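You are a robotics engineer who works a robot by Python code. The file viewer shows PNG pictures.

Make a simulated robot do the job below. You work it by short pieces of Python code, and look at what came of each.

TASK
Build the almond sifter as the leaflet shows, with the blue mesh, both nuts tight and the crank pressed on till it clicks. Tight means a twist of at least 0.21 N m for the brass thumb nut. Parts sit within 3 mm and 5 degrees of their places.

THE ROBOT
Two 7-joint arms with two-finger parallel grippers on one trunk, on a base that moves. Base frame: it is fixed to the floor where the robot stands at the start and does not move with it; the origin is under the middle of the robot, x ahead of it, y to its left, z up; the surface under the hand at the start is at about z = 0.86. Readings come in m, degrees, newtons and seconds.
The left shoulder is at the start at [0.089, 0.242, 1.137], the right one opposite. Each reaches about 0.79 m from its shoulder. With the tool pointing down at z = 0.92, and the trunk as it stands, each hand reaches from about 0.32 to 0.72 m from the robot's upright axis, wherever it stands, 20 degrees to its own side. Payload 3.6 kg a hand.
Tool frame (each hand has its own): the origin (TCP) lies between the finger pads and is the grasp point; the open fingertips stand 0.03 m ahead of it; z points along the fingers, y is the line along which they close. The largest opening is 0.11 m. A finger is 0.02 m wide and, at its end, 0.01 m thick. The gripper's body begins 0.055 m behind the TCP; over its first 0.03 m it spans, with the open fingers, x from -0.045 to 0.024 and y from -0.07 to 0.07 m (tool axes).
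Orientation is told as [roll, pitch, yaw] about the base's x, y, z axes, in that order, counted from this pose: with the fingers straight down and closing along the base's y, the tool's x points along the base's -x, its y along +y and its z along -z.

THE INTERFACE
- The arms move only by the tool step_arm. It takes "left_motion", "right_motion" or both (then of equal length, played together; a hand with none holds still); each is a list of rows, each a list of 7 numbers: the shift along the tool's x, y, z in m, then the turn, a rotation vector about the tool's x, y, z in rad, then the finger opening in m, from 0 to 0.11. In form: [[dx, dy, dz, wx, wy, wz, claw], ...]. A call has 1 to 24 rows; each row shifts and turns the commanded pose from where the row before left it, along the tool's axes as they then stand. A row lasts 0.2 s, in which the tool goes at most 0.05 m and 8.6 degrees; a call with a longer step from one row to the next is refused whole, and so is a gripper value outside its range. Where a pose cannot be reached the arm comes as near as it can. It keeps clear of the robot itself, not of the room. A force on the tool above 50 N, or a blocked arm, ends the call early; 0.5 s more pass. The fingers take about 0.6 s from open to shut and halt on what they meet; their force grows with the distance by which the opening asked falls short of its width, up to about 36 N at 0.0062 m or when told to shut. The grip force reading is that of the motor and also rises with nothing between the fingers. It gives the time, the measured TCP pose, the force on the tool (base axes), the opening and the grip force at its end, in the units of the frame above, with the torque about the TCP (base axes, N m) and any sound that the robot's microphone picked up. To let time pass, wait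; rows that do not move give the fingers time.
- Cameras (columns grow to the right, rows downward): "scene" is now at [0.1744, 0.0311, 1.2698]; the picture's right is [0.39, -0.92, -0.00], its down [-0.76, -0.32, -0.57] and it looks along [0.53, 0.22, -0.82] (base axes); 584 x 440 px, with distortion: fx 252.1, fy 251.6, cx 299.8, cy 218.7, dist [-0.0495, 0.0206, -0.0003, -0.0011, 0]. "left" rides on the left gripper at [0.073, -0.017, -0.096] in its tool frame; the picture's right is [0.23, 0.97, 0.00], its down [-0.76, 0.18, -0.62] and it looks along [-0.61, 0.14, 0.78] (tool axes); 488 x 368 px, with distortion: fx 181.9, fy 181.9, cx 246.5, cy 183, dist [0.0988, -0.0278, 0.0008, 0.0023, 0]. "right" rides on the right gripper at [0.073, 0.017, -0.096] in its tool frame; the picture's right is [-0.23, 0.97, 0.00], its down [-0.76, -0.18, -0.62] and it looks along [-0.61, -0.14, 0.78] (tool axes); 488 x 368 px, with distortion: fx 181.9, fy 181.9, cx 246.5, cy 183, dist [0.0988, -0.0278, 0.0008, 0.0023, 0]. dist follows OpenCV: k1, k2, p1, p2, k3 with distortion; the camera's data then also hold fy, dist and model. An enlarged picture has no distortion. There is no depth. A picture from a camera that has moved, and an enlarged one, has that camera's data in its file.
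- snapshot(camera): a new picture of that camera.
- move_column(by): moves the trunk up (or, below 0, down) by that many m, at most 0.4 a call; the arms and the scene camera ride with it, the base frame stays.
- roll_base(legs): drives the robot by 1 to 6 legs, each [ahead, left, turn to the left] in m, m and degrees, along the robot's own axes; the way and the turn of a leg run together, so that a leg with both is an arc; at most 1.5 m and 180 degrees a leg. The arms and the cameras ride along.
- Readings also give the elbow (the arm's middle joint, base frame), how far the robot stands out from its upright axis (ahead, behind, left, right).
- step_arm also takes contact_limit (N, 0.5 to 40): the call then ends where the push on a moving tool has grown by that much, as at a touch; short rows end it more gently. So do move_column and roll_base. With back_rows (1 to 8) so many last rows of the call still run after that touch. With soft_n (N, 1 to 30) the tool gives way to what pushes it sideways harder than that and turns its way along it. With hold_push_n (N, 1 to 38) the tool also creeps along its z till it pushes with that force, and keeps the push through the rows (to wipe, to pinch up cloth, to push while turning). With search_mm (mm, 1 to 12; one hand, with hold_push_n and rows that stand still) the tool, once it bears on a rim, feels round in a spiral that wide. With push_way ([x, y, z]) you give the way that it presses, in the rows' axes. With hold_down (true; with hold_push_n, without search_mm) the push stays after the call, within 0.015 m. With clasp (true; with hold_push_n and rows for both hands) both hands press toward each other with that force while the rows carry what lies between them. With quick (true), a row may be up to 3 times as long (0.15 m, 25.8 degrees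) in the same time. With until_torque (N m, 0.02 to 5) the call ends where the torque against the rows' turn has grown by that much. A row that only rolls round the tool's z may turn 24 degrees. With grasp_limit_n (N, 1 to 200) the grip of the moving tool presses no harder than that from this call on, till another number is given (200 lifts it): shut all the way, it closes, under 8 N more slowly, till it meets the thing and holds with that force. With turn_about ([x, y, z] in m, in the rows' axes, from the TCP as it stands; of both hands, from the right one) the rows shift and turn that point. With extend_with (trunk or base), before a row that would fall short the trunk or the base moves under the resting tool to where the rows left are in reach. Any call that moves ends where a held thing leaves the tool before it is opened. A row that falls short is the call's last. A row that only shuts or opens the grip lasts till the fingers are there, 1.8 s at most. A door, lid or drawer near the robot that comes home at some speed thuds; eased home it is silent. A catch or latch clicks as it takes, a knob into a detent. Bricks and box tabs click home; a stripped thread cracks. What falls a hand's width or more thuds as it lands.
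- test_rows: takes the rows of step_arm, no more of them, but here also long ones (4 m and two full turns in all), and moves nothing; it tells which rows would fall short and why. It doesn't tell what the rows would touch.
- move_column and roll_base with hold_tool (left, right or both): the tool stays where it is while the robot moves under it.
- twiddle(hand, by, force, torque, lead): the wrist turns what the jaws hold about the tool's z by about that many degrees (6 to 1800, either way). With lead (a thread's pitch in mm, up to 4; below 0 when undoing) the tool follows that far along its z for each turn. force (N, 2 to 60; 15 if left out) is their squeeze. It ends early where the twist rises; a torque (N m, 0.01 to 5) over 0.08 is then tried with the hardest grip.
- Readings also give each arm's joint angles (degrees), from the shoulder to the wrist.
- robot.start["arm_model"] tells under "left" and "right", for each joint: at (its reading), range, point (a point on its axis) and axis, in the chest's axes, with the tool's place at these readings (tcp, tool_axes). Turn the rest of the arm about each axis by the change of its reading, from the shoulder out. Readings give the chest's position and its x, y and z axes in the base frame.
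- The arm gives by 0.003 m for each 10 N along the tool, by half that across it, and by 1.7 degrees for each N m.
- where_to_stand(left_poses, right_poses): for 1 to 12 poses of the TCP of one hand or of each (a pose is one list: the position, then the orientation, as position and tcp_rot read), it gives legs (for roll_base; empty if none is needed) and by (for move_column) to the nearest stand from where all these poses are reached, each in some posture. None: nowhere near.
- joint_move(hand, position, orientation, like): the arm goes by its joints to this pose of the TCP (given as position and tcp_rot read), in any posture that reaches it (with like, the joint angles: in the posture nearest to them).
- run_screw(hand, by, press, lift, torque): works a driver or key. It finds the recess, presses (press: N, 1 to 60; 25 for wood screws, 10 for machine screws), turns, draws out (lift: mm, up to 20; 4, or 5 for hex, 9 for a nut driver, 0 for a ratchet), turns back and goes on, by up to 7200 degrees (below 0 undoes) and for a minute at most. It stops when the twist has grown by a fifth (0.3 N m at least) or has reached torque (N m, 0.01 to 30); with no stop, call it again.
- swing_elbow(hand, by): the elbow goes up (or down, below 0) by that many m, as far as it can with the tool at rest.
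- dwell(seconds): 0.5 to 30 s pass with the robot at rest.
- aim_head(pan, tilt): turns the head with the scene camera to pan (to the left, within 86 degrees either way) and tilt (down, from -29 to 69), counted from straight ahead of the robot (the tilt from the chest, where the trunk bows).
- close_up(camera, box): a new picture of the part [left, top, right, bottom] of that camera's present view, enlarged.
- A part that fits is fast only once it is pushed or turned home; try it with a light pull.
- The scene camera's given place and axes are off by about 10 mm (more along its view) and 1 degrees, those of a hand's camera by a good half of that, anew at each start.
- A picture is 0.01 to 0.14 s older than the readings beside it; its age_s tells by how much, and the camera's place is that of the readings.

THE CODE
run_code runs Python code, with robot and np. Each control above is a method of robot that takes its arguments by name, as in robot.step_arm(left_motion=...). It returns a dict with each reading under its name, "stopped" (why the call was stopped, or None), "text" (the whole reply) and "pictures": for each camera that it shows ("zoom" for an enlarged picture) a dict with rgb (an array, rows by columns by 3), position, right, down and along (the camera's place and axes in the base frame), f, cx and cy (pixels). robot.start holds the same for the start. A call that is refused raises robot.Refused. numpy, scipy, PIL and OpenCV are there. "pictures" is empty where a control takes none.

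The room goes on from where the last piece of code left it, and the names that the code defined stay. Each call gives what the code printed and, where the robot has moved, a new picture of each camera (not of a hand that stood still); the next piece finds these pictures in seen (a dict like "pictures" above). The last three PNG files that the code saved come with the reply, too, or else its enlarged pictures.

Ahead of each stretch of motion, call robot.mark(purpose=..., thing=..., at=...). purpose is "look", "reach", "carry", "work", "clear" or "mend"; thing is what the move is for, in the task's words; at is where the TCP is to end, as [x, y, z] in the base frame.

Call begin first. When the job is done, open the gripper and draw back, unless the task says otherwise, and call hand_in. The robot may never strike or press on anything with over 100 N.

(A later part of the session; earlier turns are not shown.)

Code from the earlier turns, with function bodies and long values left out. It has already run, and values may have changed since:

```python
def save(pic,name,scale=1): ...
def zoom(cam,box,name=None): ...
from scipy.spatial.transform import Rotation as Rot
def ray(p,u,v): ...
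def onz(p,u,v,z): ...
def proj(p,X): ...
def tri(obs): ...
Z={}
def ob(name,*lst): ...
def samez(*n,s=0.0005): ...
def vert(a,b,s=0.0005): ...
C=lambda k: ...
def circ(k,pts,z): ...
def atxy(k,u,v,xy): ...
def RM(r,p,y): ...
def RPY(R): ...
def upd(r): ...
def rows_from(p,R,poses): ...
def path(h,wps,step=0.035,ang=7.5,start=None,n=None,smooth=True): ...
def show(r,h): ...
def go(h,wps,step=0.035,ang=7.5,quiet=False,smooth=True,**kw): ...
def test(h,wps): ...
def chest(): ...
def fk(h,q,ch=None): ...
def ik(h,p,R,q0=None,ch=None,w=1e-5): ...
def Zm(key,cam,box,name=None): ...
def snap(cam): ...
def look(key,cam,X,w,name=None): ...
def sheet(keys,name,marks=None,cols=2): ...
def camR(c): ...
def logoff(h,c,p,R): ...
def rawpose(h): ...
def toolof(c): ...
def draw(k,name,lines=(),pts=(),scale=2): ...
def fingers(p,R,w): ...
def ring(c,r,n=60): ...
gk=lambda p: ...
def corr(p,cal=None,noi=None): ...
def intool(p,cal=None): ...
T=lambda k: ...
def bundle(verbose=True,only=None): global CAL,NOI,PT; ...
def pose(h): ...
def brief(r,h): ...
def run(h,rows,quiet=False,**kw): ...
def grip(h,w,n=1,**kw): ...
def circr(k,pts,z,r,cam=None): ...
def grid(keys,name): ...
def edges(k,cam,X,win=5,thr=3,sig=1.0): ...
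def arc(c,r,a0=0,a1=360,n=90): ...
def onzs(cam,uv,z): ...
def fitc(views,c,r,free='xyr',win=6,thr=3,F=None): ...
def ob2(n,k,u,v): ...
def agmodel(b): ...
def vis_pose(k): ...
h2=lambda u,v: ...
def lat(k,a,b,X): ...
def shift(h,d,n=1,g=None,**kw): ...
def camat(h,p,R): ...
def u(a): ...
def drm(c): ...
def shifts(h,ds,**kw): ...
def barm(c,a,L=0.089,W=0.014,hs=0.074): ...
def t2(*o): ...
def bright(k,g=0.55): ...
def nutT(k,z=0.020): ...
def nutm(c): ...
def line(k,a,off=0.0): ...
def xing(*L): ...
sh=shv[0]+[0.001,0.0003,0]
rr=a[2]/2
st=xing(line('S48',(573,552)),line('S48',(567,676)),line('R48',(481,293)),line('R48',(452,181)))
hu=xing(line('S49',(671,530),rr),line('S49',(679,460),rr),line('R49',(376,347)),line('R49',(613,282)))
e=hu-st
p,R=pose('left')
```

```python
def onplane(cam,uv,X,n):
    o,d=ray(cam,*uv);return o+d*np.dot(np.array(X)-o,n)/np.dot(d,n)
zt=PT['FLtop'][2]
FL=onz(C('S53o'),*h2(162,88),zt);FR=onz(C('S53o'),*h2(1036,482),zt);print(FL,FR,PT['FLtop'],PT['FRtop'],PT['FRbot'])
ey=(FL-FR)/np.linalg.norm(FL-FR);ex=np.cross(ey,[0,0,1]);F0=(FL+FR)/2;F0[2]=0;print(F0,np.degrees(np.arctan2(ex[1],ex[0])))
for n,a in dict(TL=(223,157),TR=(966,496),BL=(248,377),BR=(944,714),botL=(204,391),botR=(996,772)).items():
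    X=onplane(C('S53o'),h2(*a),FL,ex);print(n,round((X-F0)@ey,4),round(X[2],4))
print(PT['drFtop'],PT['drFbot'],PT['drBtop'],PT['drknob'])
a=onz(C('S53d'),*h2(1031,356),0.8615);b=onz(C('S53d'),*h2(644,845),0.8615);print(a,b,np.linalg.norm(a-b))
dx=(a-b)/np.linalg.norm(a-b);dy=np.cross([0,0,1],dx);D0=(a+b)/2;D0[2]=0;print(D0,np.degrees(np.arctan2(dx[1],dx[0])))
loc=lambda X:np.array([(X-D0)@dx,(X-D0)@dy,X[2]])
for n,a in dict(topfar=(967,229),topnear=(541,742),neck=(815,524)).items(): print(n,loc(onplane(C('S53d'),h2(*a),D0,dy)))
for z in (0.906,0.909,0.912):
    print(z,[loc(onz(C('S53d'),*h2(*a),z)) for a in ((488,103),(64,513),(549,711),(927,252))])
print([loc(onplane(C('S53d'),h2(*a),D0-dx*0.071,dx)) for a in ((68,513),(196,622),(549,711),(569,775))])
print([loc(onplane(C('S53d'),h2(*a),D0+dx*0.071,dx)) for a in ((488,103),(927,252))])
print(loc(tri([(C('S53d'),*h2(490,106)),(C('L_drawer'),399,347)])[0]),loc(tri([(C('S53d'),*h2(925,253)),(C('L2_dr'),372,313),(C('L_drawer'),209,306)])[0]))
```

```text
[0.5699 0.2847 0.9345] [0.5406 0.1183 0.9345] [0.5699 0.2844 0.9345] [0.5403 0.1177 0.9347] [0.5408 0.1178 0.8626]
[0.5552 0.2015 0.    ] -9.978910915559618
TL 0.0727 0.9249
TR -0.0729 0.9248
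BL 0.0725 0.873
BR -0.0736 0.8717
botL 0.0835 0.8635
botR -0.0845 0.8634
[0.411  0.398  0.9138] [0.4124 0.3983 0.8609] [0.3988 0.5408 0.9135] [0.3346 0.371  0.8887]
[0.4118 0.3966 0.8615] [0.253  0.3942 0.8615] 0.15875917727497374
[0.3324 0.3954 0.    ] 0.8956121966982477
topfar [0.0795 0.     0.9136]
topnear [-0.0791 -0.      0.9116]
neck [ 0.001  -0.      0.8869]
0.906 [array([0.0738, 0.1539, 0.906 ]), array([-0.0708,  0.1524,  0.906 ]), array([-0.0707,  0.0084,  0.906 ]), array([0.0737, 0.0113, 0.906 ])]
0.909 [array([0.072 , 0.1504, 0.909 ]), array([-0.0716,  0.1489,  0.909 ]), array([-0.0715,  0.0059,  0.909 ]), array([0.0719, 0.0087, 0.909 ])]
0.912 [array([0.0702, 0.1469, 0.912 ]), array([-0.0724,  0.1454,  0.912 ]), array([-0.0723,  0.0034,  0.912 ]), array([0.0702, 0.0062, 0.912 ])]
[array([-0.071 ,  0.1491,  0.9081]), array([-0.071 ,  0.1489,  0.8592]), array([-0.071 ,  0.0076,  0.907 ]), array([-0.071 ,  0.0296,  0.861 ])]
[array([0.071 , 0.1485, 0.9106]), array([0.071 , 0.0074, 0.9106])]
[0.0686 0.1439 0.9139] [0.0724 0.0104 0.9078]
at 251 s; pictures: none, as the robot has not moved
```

```python
dya=0.9; gx=0.030; G=D0+dx*gx+dy*0.0035; G[2]=0.916
def drpoly(g,yaw,n=30):
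    X=u(yaw);Y=u(yaw+90);c=[(-.0795,0),(.0795,0),(.0795,.004),(.072,.004),(.072,.149),(-.072,.149),(-.072,.004),(-.0795,.004),(-.0795,0)]
    P=np.concatenate([np.linspace(c[i],c[i+1],n) for i in range(8)]);return (g+np.outer(P[:,0]-gx,X)+np.outer(P[:,1]-0.0035,Y))[:,:2]
seg=lambda a,b:np.linspace(a,b,150)
OBST={'leaflet':np.r_[seg((0.432,0.321),(0.448,0.75)),seg((0.432,0.321),(0.61,0.313))],'stand':np.r_[seg(FL[:2],FR[:2]),seg(FR[:2],PT['BRtop'][:2])]}
Gp=F0-ex*(0.149-0.0035+0.012)-ey*gx; Gp[2]=0.931;print(G,Gp)
W=[(G,dya),(G+[-0.002,-0.004,0.03],dya),([0.335,0.265,0.955],-6),([0.335,0.165,0.955],-48),([0.365,0.165,0.95],-90),(Gp+[-0.008,0,0.004],-100),(Gp,-100)]
for i in range(len(W)-1):
    m={k:9 for k in OBST};mx=9
    for t in np.linspace(0,1,20):
        P=drpoly(np.array(W[i][0])*(1-t)+np.array(W[i+1][0])*t,W[i][1]*(1-t)+W[i+1][1]*t);mx=min(mx,P[:,0].min())
        for k in OBST: m[k]=min(m[k],np.linalg.norm(P[:,None]-OBST[k][None],axis=2).min().round(3))
    print(i,m,round(mx,3))
wl=[([0.50,0.215,1.11],RM(0,0,-75)),([0.385,0.30,1.04],RM(0,0,-30)),(G+[0,0,0.045],RM(0,0,dya))]+[(w,RM(0,0,y)) for w,y in W]
test('left',wl)
q=None
for pp,RR in wl:
    q,e=ik('left',np.array(pp),RR,q);print(q.round(0),round(e,4),fk('left',q)[2][3])
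```

```text
[0.3623 0.3994 0.916 ] [0.3949 0.1993 0.931 ]
0 {'leaflet': np.float64(0.023), 'stand': np.float64(0.193)} 0.251
1 {'leaflet': np.float64(0.025), 'stand': np.float64(0.177)} 0.226
2 {'leaflet': np.float64(0.0), 'stand': np.float64(0.088)} 0.226
3 {'leaflet': np.float64(0.001), 'stand': np.float64(0.03)} 0.259
4 {'leaflet': np.float64(0.026), 'stand': np.float64(0.02)} 0.362
5 {'leaflet': np.float64(0.022), 'stand': np.float64(0.012)} 0.375
every row is in reach
[ 100.   41.  -77.   96.  141. -131.   28.] 0.0 [0.3166 0.4273 1.2285]
[  94.   69.  -83.  126.  130. -116.   65.] 0.0 [0.2024 0.5235 1.2074]
[ 85.  85. -89. 122. 113. -97.  68.] 0.0 [0.1201 0.5503 1.1995]
[ 80.  83. -92. 120. 104. -88.  65.] 0.0 [0.1286 0.5481 1.1899]
[ 83.  84. -90. 122. 109. -94.  68.] 0.0 [0.123  0.5496 1.1963]
[  86.   68.  -93.  136.  109. -101.   94.] 0.0 [0.2048 0.5208 1.1826]
[  86.   47.  -92.  134.  110. -106.   73.] 0.0 [0.2932 0.4508 1.1635]
[  81.   46.  -87.  127.  111. -110.   27.] 0.0 [0.2937 0.4455 1.1459]
[  77.   51.  -84.  123.  109. -108.    7.] 0.0 [0.2722 0.4648 1.1375]
[  76.   50.  -83.  121.  108. -108.    5.] 0.0 [0.2742 0.462  1.135 ]
at 251 s; pictures: scene
```

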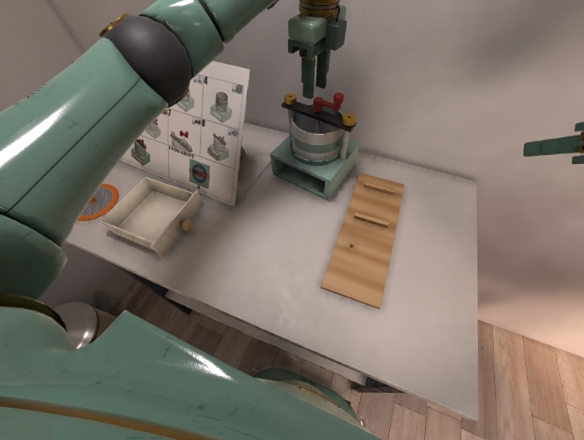

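```python
W=[(G,dya),(G+[-0.002,-0.004,0.03],dya),([0.338,0.215,0.958],-5),([0.333,0.125,0.958],-42),([0.355,0.14,0.952],-88),(Gp+[-0.010,0,0.005],-100),(Gp,-100)]
for i in range(len(W)-1):
    m={k:9 for k in OBST};mx=9
    for t in np.linspace(0,1,20):
        P=drpoly(np.array(W[i][0])*(1-t)+np.array(W[i+1][0])*t,W[i][1]*(1-t)+W[i+1][1]*t);mx=min(mx,P[:,0].min())
        for k in OBST: m[k]=min(m[k],np.linalg.norm(P[:,None]-OBST[k][None],axis=2).min().round(3))
    print(i,m,round(mx,3))
robot.mark(purpose='reach',thing='drawer',at=G.round(4).tolist())
r=go('left',[([0.50,0.215,1.11],RM(0,0,-75),0.034),([0.385,0.30,1.04],RM(0,0,-30),0.03),(G+[0,-0.005,0.065],RM(0,0,dya),0.03),(G+[0,0,0.042],None,0.03)],step=0.036)
p,R=pose('left');print(p,RPY(R))
def drm3(D,X,Y,z0,Zv=np.array([0,0,1.])):
    f=lambda a,b,c:np.array([D[0],D[1],z0])+X*a+Y*b+Zv*c
    return [np.array([f(*v) for v in L]) for L in ([(-.0795,0,0),(.0795,0,0),(.0795,0,.052),(-.0795,0,.052),(-.0795,0,0)],[(-.0715,.004,.0495),(-.0715,.149,.0495),(.0715,.149,.0495),(.0715,.004,.0495)],[(-.0715,.149,.0495),(-.0715,.149,0),(-.0715,.004,0)],[(.0715,.149,.0495),(.0715,.149,0),(.0715,.004,0)])]
Z['L54']=snap('left');draw('L54','a.png',drm3(D0,dx,dy,0.861)+fingers(p,R,0.03))
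```

```text
0 {'leaflet': np.float64(0.023), 'stand': np.float64(0.193)} 0.251
1 {'leaflet': np.float64(0.025), 'stand': np.float64(0.167)} 0.229
2 {'leaflet': np.float64(0.015), 'stand': np.float64(0.093)} 0.229
3 {'leaflet': np.float64(0.032), 'stand': np.float64(0.039)} 0.249
4 {'leaflet': np.float64(0.026), 'stand': np.float64(0.022)} 0.348
5 {'leaflet': np.float64(0.022), 'stand': np.float64(0.012)} 0.373
t: 255.0 | left_position: [0.3609, 0.3998, 0.9565] | left_tcp_rot: [-0.3, 0.0, 0.8] | left_ft_force: [-0.2, 0.0, 0.0] | left_ft_torque: [-0.01, 0.01, 0.0] | left_grip_width: 0.0318 | left_finger_force: 0.0 | left_joint angles: [80.0, 85.2, -85.1, 122.0, 111.7, -96.3, 67.4] | left_elbow: [0.1172, 0.5501, 1.1988] | left joints allow a turn about the tool's z of: [240.0, -100.0]
[0.3611 0.4004 0.9559] [-0.2501 -0.0706  0.9148]
at 255 s; pictures: scene, left, a.png
```

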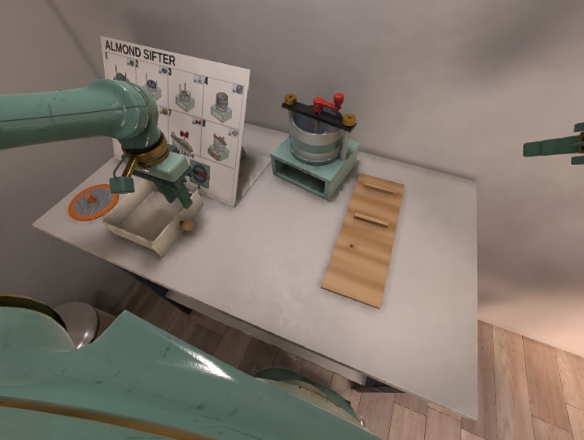

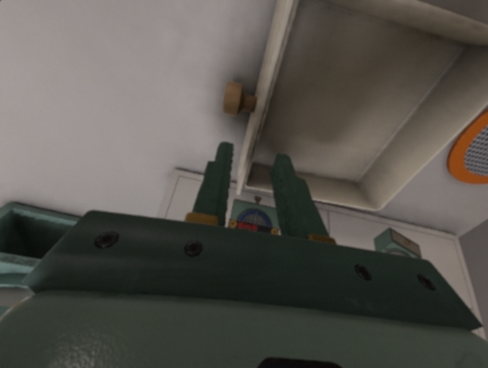

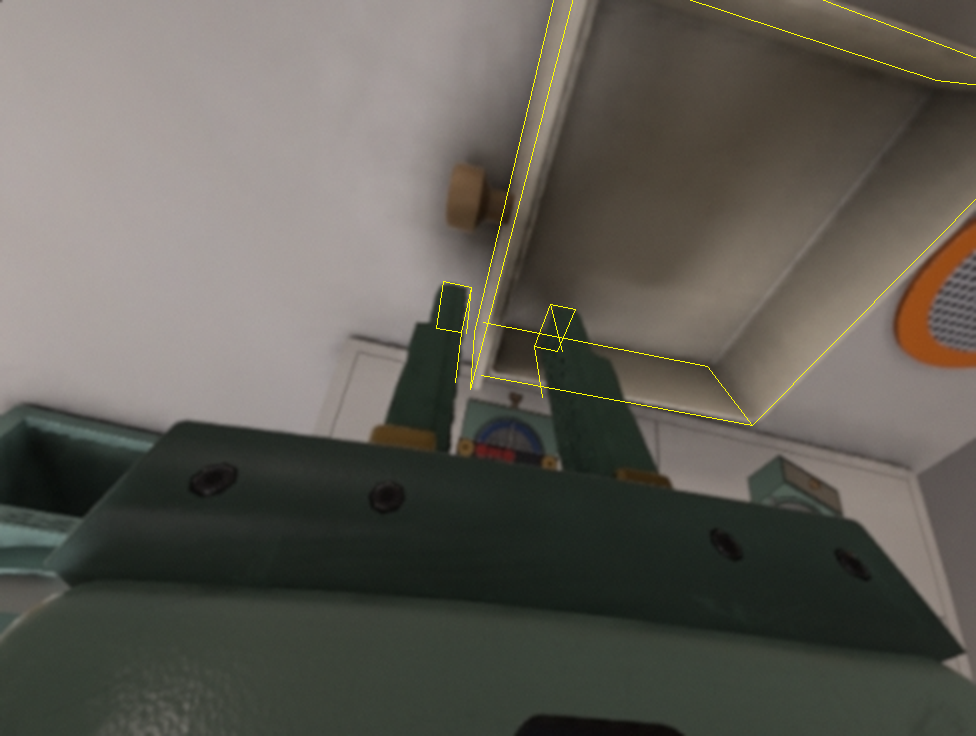

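```python
r=go('left',[([G[0],G[1]+0.0003,0.914],RM(0,0,dya),0.022)],step=0.016)
p,R=pose('left');print(p,RPY(R))
Z['L55']=snap('left');draw('L55','a.png',drm3(D0,dx,dy,0.861)+fingers(p,R,0.022))
```

```text
t: 256.3 | left_position: [0.3616, 0.3985, 0.9143] | left_tcp_rot: [0.2, 0.0, 0.9] | left_ft_force: [0.7, 1.0, -0.3] | left_ft_torque: [-0.02, -0.02, 0.0] | left_grip_width: 0.0228 | left_finger_force: 0.1 | left_joint angles: [74.9, 82.8, -87.6, 119.9, 103.5, -88.8, 65.7] | left_elbow: [0.1285, 0.5482, 1.187] | left joints allow a turn about the tool's z of: [230.0, -100.0]
[0.3616 0.3985 0.9138] [ 0.1715 -0.0422  0.9308]
at 256 s; pictures: scene, left, a.png
```

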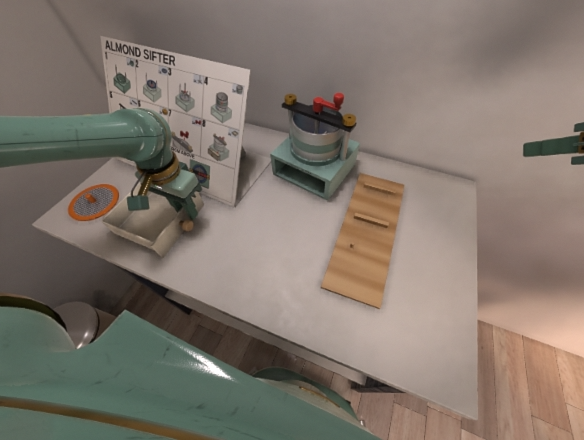

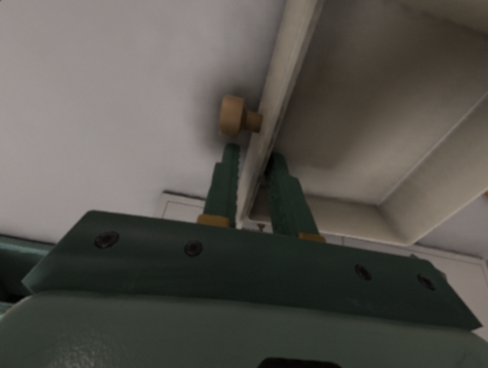

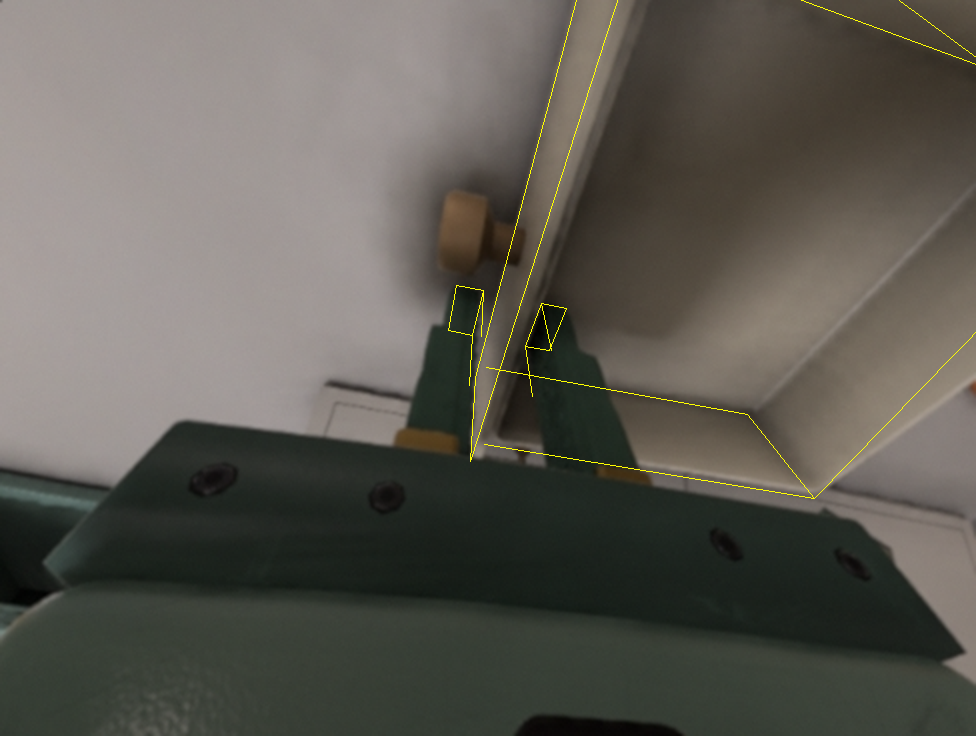

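```python
r=grip('left',0.0,grasp_limit_n=200)
assert 0.003<r['left_grip_width']<0.011
Z['L56']=snap('left')
p,R=pose('left'); gx=(p-D0)@dx; hz=p[2]-0.861; print(gx,hz)
Gp=F0-ex*(0.149-0.0035+0.014)-ey*gx; Gp[2]=0.8745+hz
robot.mark(purpose='carry',thing='drawer',at=(Gp+ex*0.115).round(4).tolist())
W=[(p+[-0.002,-0.004,0.03],dya),([0.336,0.195,0.957],-5),([0.333,0.122,0.957],-42),([0.355,0.14,0.951],-88),(Gp+[-0.012,-0.002,0.006],-100),(Gp,-100)]
r=go('left',[(w,RM(0,0,y),None) for w,y in W],step=0.03,ang=7.5)
p,R=pose('left');print(p,RPY(R))
Z['L57']=snap('left')
def drheld(p,R):
    X=-R[:,0];Y=R[:,1];Zv=-R[:,2];D=p-X*gx-Y*0.0035-Zv*hz;return drm3(D,X,Y,D[2],Zv)
opening=[np.array([F0+ey*a+[0,0,z] for a,z in((.073,.8725),(.073,.925),(-.073,.925),(-.073,.8725),(.073,.8725))])]
look('S57','scene',[0.535,0.2,0.90],100)
draw('L57','a.png',drheld(p,R)+opening);draw('S57','b.png',drheld(p,R)+opening)
Zm('R57','right',[400,0,488,66]);bright('R57',0.7);draw('R57','c.png',drheld(p,R)+opening)
```

```text
t: 256.8 | left_position: [0.3619, 0.3987, 0.9145] | left_tcp_rot: [0.1, 0.1, 0.9] | left_ft_force: [-0.4, -0.2, -0.5] | left_mean force: [0.03, -0.06, 0.23] | left_ft_torque: [-0.01, 0.04, 0.0] | left_grip_width: 0.0066 | left_finger_force: 35.8 | left_joint angles: [74.9, 82.8, -87.5, 119.8, 103.6, -88.8, 65.6] | left_elbow: [0.1285, 0.5482, 1.187] | left joints allow a turn about the tool's z of: [230.0, -100.0]
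0.029469209443301007 0.052937285564717884
t: 261.9 | left_position: [0.393, 0.2004, 0.9273] | left_tcp_rot: [-0.3, 0.2, -99.6] | left_ft_force: [-0.1, 0.7, -1.4] | left_ft_torque: [-0.02, 0.12, -0.03] | left_grip_width: 0.0068 | left_finger_force: 36.1 | left_joint angles: [71.5, 49.5, -78.4, 121.7, 108.5, -112.2, 7.2] | left_elbow: [0.2698, 0.4612, 1.1191] | left joints allow a turn about the tool's z of: [200.0, -170.0]
[0.3932 0.2001 0.9275] [ -0.2702   0.1945 -99.681 ]
at 262 s; pictures: scene, left, a.png, b.png, c.png
```

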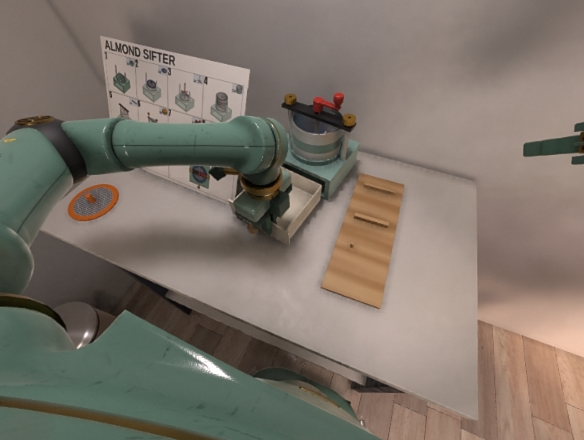

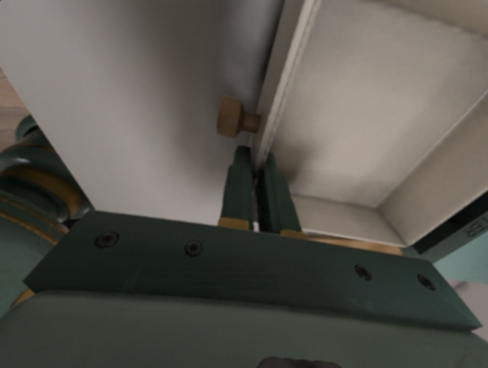

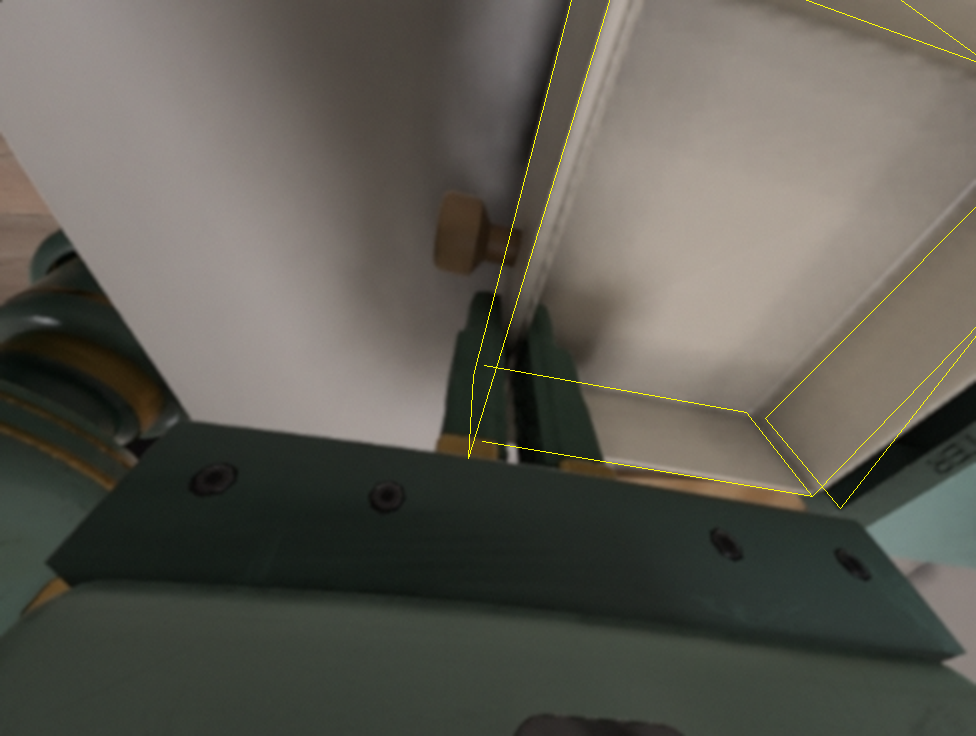

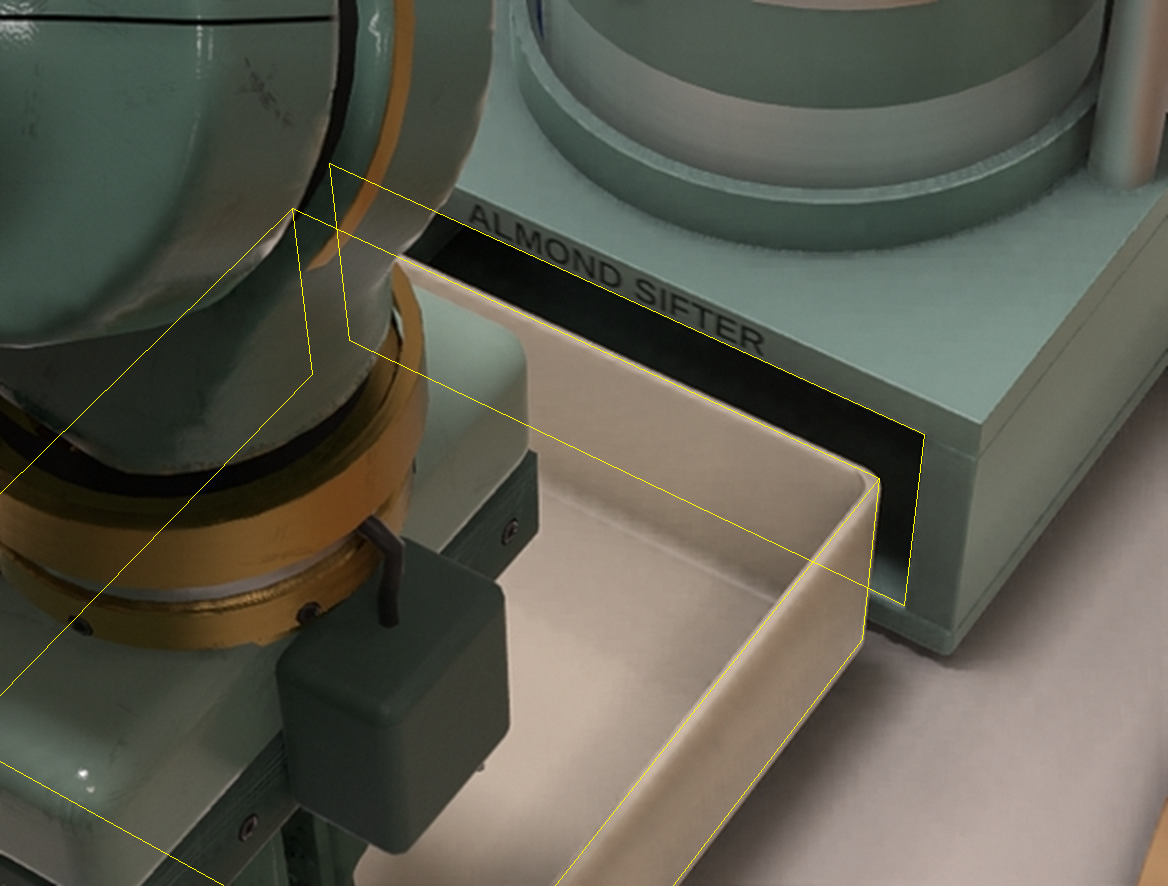

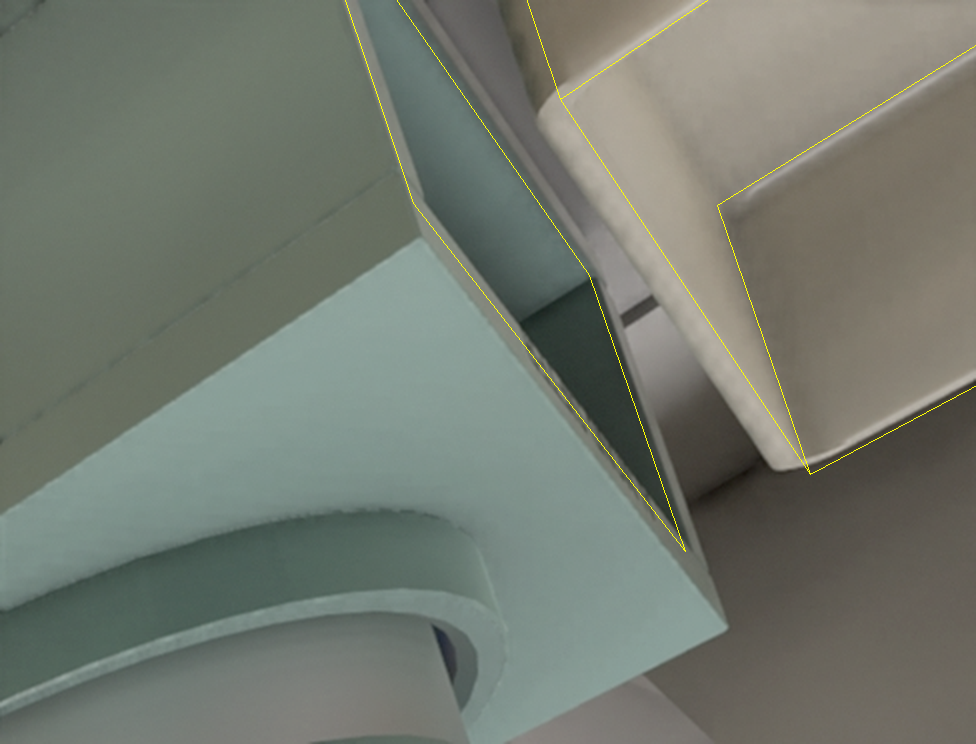

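```python
sl=lambda X:np.array([(X-F0)@ex,(X-F0)@ey,X[2]])
for n,o in dict(drBR=(('S57',882,477),('R57',534,113)),TR=(('S57',924,435),('R57',424,201)),FR=(('S57',981,423),('R57',421,238))).items():
    X,e=t2(*o);print(n,sl(X),e)
Xb=t2(('S57',882,477),('R57',534,113))[0]
print('bottom',sl(atxy('S57',*h2(866,641),Xb)))
print('BL top',sl(onplane(C('R57'),h2(776,474),F0+ey*0.0725,ey)),'TL',sl(onplane(C('R57'),h2(693,553),F0+ey*0.073,ey)),'FL',sl(onplane(C('R57'),h2(728,628),F0+ey*0.0845,ey)),'floor L',sl(onplane(C('R57'),h2(594,275),F0+ey*0.073,ey)))
print([sl(x) for x in drheld(p,R)[1]])
Zm('L57z','left',[365,205,465,280]);bright('L57z',0.7);draw('L57z','a.png')
```

```text
drBR [-0.0116 -0.0702  0.922 ] [0.3803 0.3803]
TR [-0.0009 -0.0733  0.9257] [0.0093 0.0093]
FR [-0.0011 -0.0851  0.9363] [0.2281 0.2281]
bottom [-0.0115 -0.0703  0.8706]
BL top [-0.0112  0.0725  0.9207] TL [-0.0007  0.073   0.9259] FL [-0.0007  0.0845  0.936 ] floor L [-0.0004  0.073   0.8729]
[array([-0.1594,  0.0715,  0.9244]), array([-0.0144,  0.0723,  0.9237]), array([-0.0137, -0.0707,  0.9232]), array([-0.1587, -0.0715,  0.9239])]
at 262 s; pictures: a.png
```

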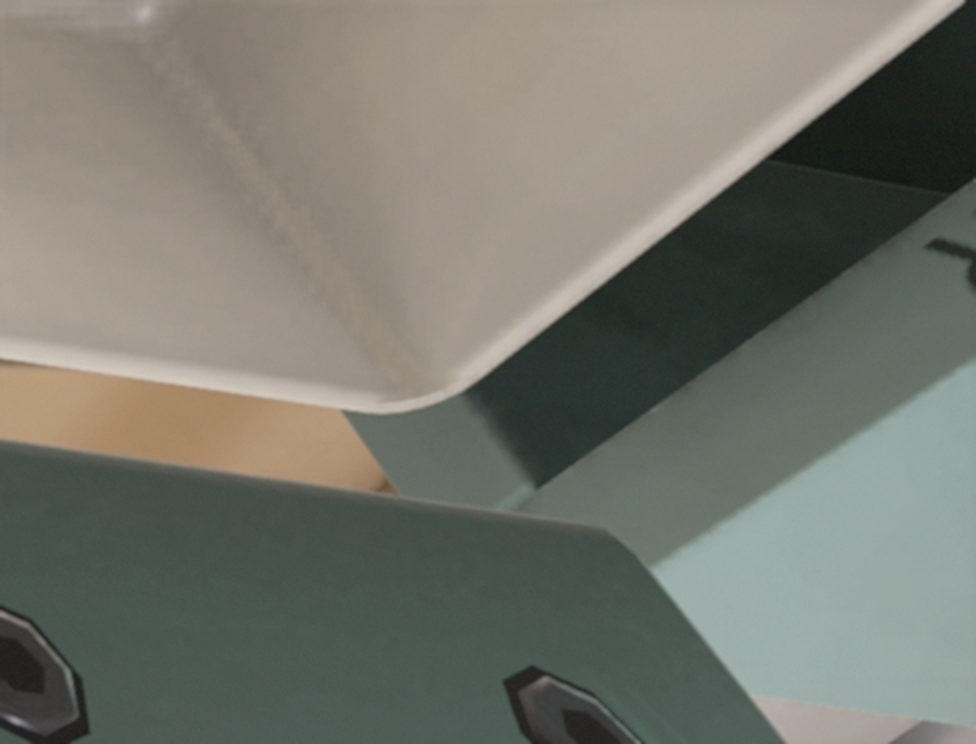

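```python
p,R=pose('left')
R2=Rot.from_rotvec([0,0,np.radians(-0.35)]).as_matrix()@Rot.from_rotvec(-ey*np.radians(0.6)).as_matrix()@R
p2=p+[0,0,0.0012]-ey*0.0004+ex*0.004
r=go('left',[(p2,R2,None)],step=0.003)
p,R=pose('left');print(p,RPY(R),[sl(x) for x in drheld(p,R)[1]])
look('S58','scene',[0.54,0.135,0.90],50);Zm('R58','right',[400,0,488,66]);bright('R58',0.7)
draw('S58','a.png');draw('R58','b.png')
```

```text
t: 262.6 | left_position: [0.3974, 0.1999, 0.93] | left_tcp_rot: [0.3, 0.3, -100.2] | left_ft_force: [0.3, -0.2, -2.3] | left_ft_torque: [-0.05, 0.11, 0.01] | left_grip_width: 0.0068 | left_finger_force: 35.9 | left_joint angles: [71.6, 49.3, -78.1, 121.3, 108.0, -112.0, 6.3] | left_elbow: [0.27, 0.4591, 1.1203] | left joints allow a turn about the tool's z of: [200.0, -170.0]
[0.397  0.1993 0.9293] [   0.4112    0.1878 -100.1815] [array([-0.1546,  0.0713,  0.9262]), array([-0.0096,  0.0708,  0.9273]), array([-0.0101, -0.0722,  0.9268]), array([-0.1551, -0.0717,  0.9258])]
at 263 s; pictures: scene, left, a.png, b.png
```

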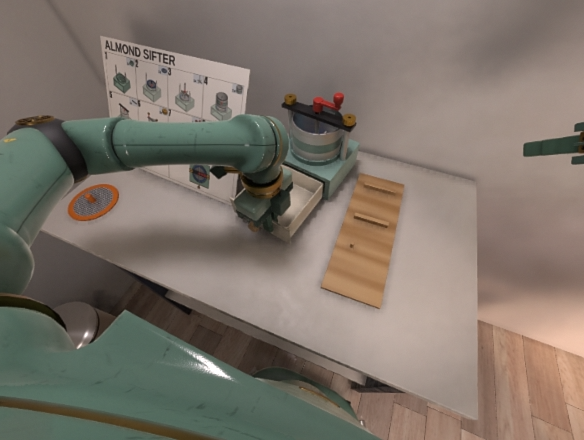

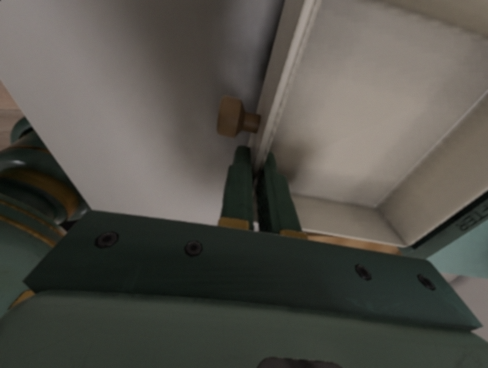

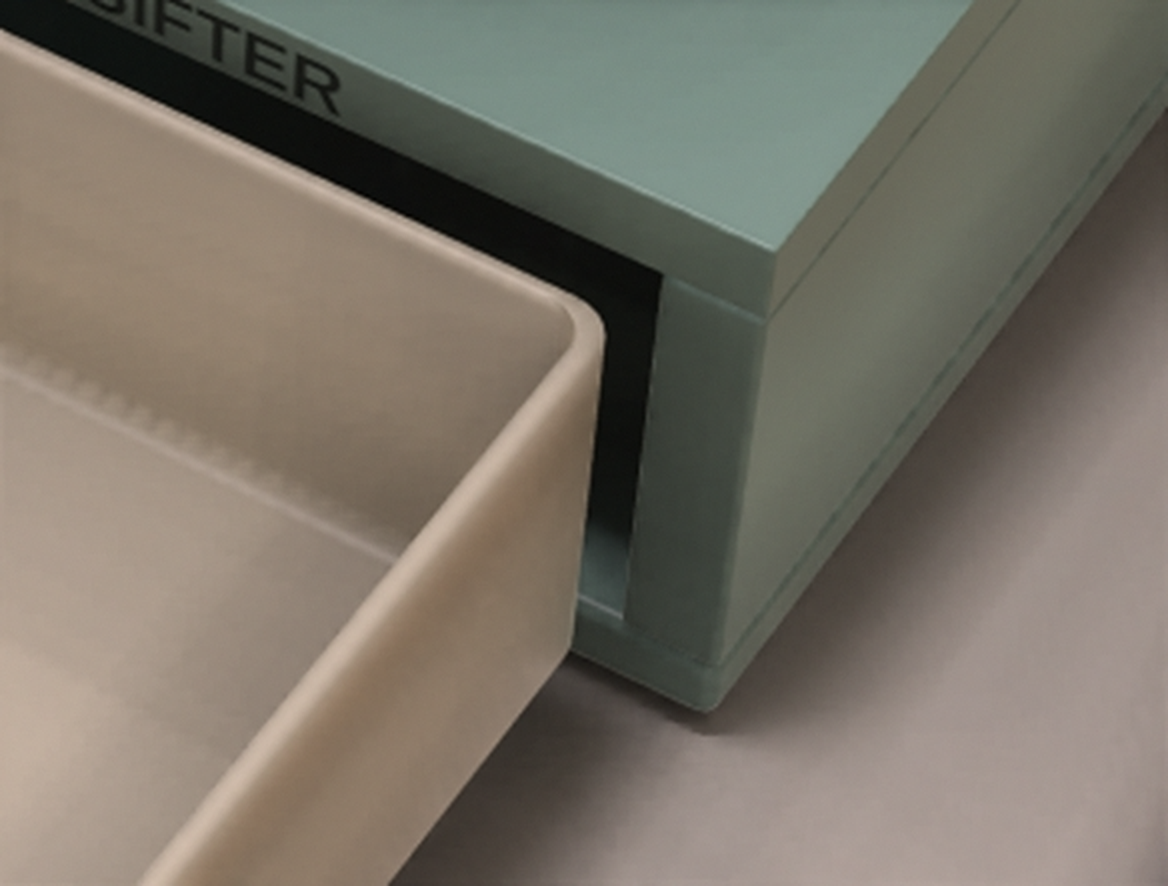

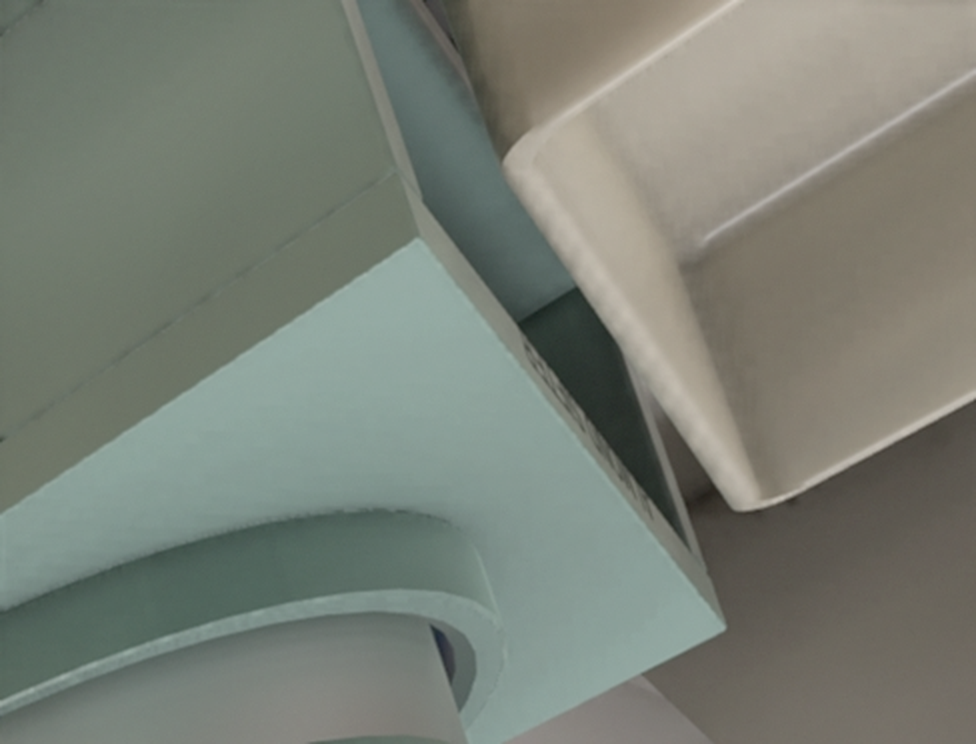

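```python
Xb,e=t2(('S58',612,312),('R58',499,160));Xt,e2=t2(('S58',663,273),('R58',422,201))
bt=atxy('S58',*h2(577,641),Xb);fl=atxy('S58',*h2(623,618),Xt)
print(sl(Xb),e,sl(Xt),e2,sl(bt),sl(fl),'left top',sl(onplane(C('R58'),h2(738,516),F0+ey*0.071,ey)))
gt=Xt[2]-Xb[2];gb=bt[2]-fl[2];gs=(Xb-Xt)@ey;print(gt,gb,gs)
if gt>-0.0005 and gb>-0.001 and 0<gs<0.0032:
    robot.mark(purpose='work',thing='drawer',at=(p+ex*0.103).round(4).tolist())
    r=shifts('left',[ex*0.003+[0,0,(gt-gb)/2*0.7]]+[ex*0.004]*5+[ex*0.005]*16,contact_limit=5)
    p,R=pose('left');print(sl(p),RPY(R))
    look('S59','scene',[0.535,0.19,0.92],100,'a.png');Zm('R59','right',[380,0,488,110],'b.png')
```

```text
[-0.0078 -0.072   0.9259] [0.1888 0.1888] [-0.0008 -0.0738  0.9259] [0.0782 0.0782] [-0.0078 -0.072   0.8751] [-0.0008 -0.0738  0.873 ] left top [-0.0065  0.071   0.9246]
-4.8934829640967514e-05 0.0020858761928848057 0.0017894543697798814
t: 267.4 | left_position: [0.4984, 0.1814, 0.9291] | left_tcp_rot: [0.6, 0.1, -100.3] | left_ft_force: [0.2, 0.7, -2.2] | left_ft_torque: [-0.01, 0.33, 0.1] | left_grip_width: 0.0068 | left_finger_force: 36.0 | left_joint angles: [73.6, 36.7, -74.1, 96.3, 108.3, -113.6, -6.5] | left_elbow: [0.3119, 0.4038, 1.1155] | left joints allow a turn about the tool's z of: [170.0, -190.0]
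[-0.0523 -0.0301  0.9282] [   0.5934   -0.0036 -100.2345]
at 267 s; pictures: scene, left, a.png, b.png
```

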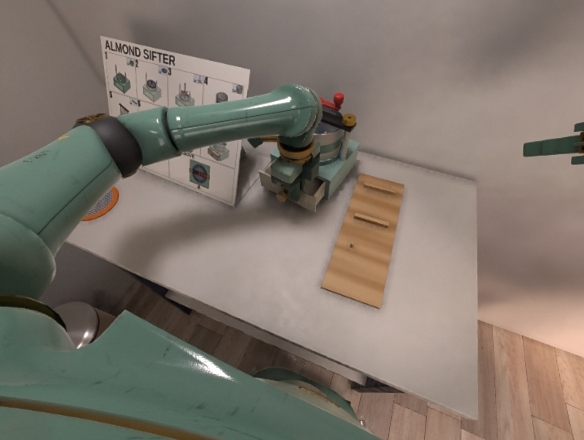

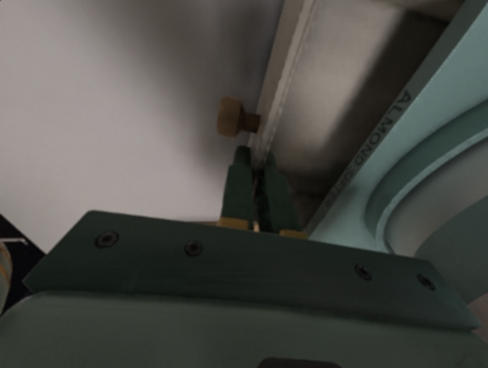

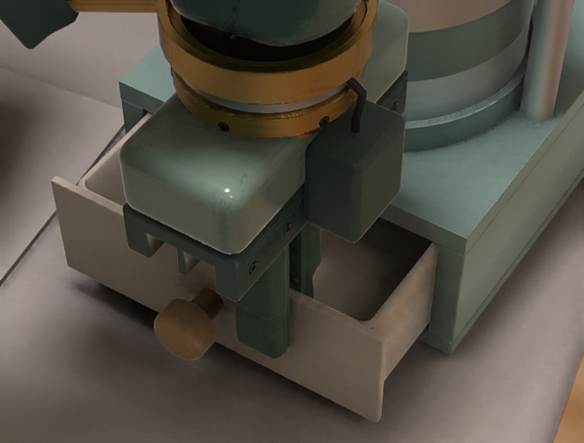

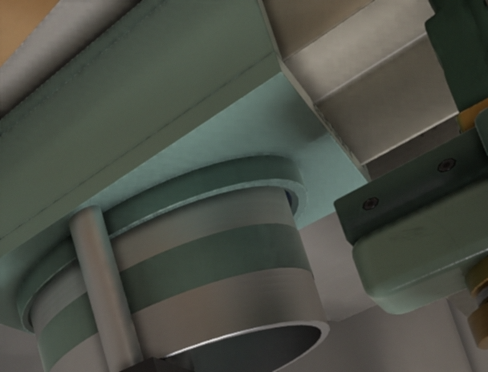

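```python
Rp=Rot.from_rotvec(-ey*np.radians(20)).as_matrix()@RM(0,0,-100); ct=np.array([0,0.010,0.028])
P1=F0+ex*(-0.094)+[0,0,0.8955]-Rp@ct
p,R=pose('left')
test('left',[(p+[0,0,0.042],R),(P1+[0,0,0.04],Rp),(P1,Rp),(P1+ex*0.07,Rp)])
robot.mark(purpose='reach',thing='drawer knob',at=P1.round(4).tolist())
grip('left',0.02,quiet=True)
r=go('left',[(p+[0,0,0.046],None,0.02),(P1+[0,0,0.048]+ex*0.004,Rp,0.002),(P1,Rp,0.002)],step=0.016,ang=6)
p,R=pose('left');print(sl(p+R@ct),RPY(R))
Z['L60']=snap('left');look('S60','scene',[0.51,0.2,0.90],110,'a.png')
```

```text
every row is in reach
t: 270.7 | left_position: [0.443, 0.2199, 0.9185] | left_tcp_rot: [20.2, -0.2, -100.1] | left_ft_force: [0.5, -0.5, -0.8] | left_ft_torque: [0.0, 0.0, 0.01] | left_grip_width: 0.0 | left_finger_force: 28.0 | left_joint angles: [60.5, 55.3, -70.2, 124.2, 79.7, -96.2, -5.0] | left_elbow: [0.2316, 0.4833, 1.0994] | left joints allow a turn about the tool's z of: [170.0, -180.0]
[-0.0949 -0.0012  0.8964] [  20.2152   -0.2342 -100.1603]
at 271 s; pictures: scene, left, a.png
```

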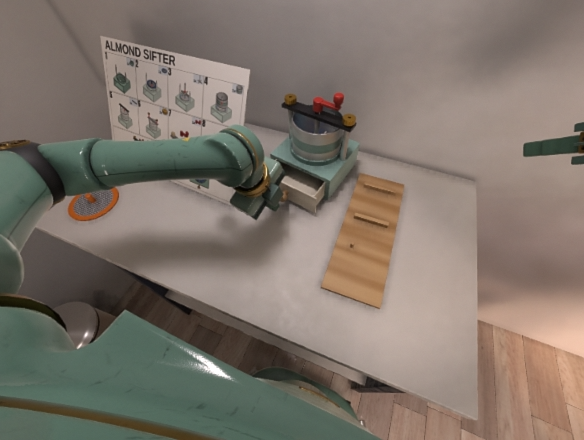

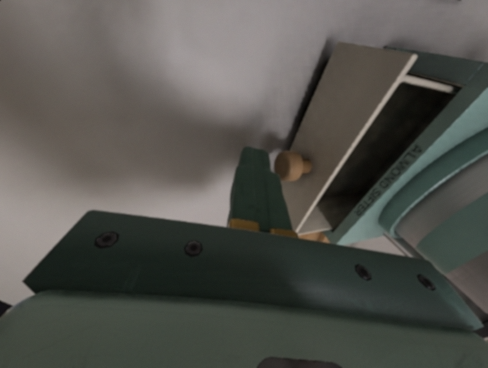

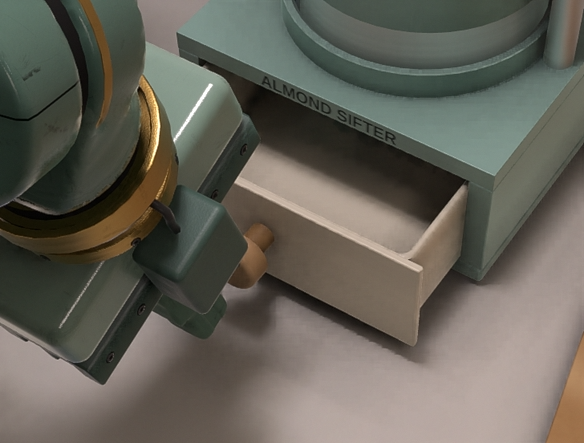

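```python
Z['S60r']=snap('scene')
Zm('S60l','scene',[200,55,300,130]);draw('S60l','a.png')
def pl(k,a,b):
    o,d1=ray(C(k),*a);_,d2=ray(C(k),*b);n=np.cross(d1,d2);return o,n/np.linalg.norm(n)
o,n=pl('L54',h2(351,340),h2(316,436))
b0=onz(C('L54'),*h2(351,340),0.863);b1=onz(C('L54'),*h2(915,472),0.863);print(b0,b1)
top=onplane(C('S2_leaf'),(269,50),o,n);top2=onplane(C('S2_leaf'),(269,50),b0,b1-b0);print(top,top2)
pe=p+ex*0.068
H=np.array([pe+R@np.array([a,b,c]) for a in(0.065,0.10) for b in(-0.04,0.0) for c in(-0.088,-0.125)])
for tp in (top2,PT['leafTR']): print(np.linalg.norm(H[:,None]-np.linspace(b0,tp,100)[None],axis=2).min())
```

```text
[0.4345 0.3255 0.863 ] [0.4533 0.7462 0.863 ]
[0.5829 0.3143 1.1246] [0.5892 0.3185 1.1214]
0.01948205998864692
0.016516397518427546
at 271 s; pictures: a.png
```

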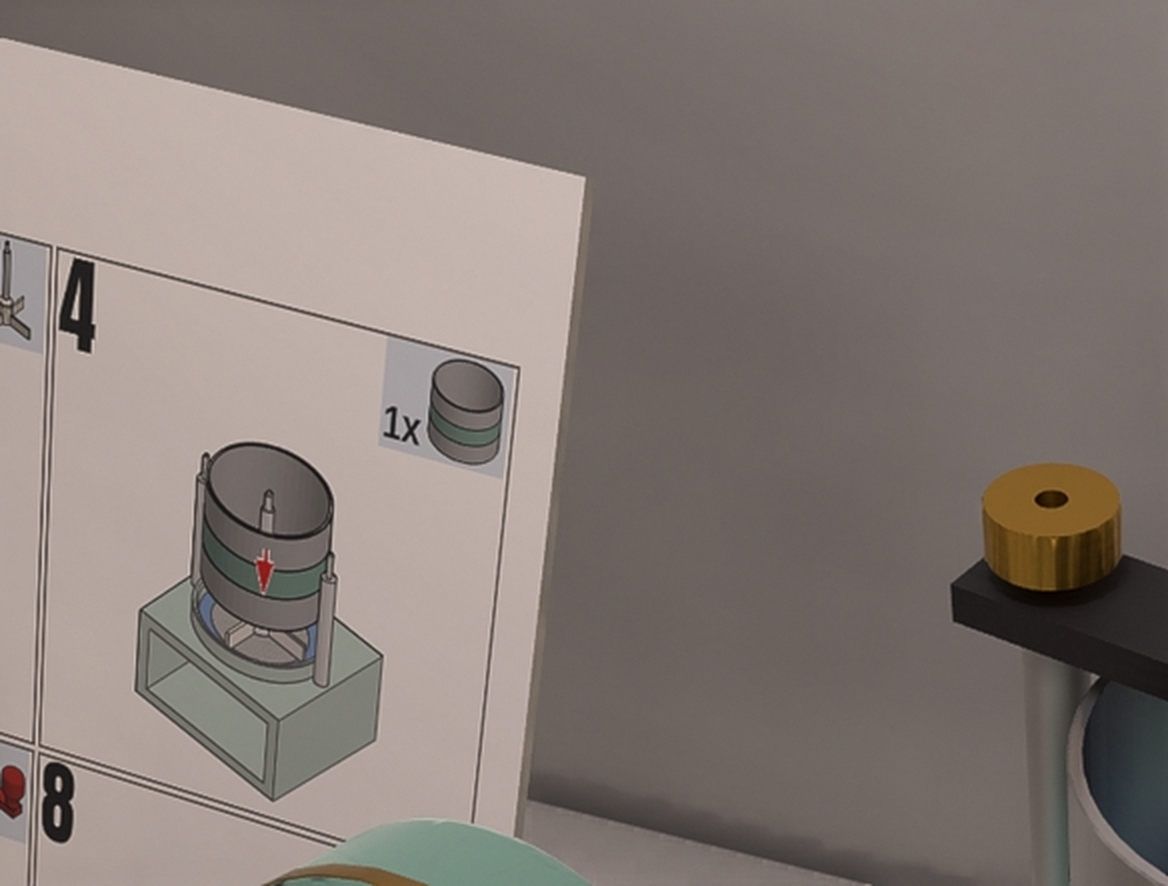

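```python
robot.mark(purpose='work',thing='drawer',at=(p+ex*0.066).round(4).tolist())
r=shifts('left',[ex*0.005]*11+[ex*0.002]*9,contact_limit=4.5)
p,R=pose('left');print(sl(p+R@ct),RPY(R))
look('L61','left',F0+ey*0.06+[0,0,0.91],150,'a.png');look('S61','scene',[0.545,0.15,0.90],60,'b.png');Zm('R61','right',[400,0,488,66]);bright('R61',0.7);draw('R61','c.png')
```

```text
t: 274.7 | left_position: [0.5053, 0.2085, 0.9189] | left_tcp_rot: [20.1, -0.1, -100.1] | left_ft_force: [-2.9, 0.5, 0.9] | left_ft_torque: [-0.03, 0.02, 0.0] | left_grip_width: 0.0 | left_finger_force: 28.0 | left_joint angles: [64.1, 46.9, -69.2, 109.6, 81.8, -95.4, -12.4] | left_elbow: [0.2658, 0.4499, 1.0902] | left joints allow a turn about the tool's z of: [160.0, -180.0] | stopped in row 18 (left hand): the force on the tool changed by as much as was asked; the commanded pose now lies on the row's line, as far along as the tool got
[-0.0308 -0.0006  0.8967] [  20.0935   -0.0771 -100.1703]
at 275 s; pictures: scene, left, a.png, b.png, c.png
```

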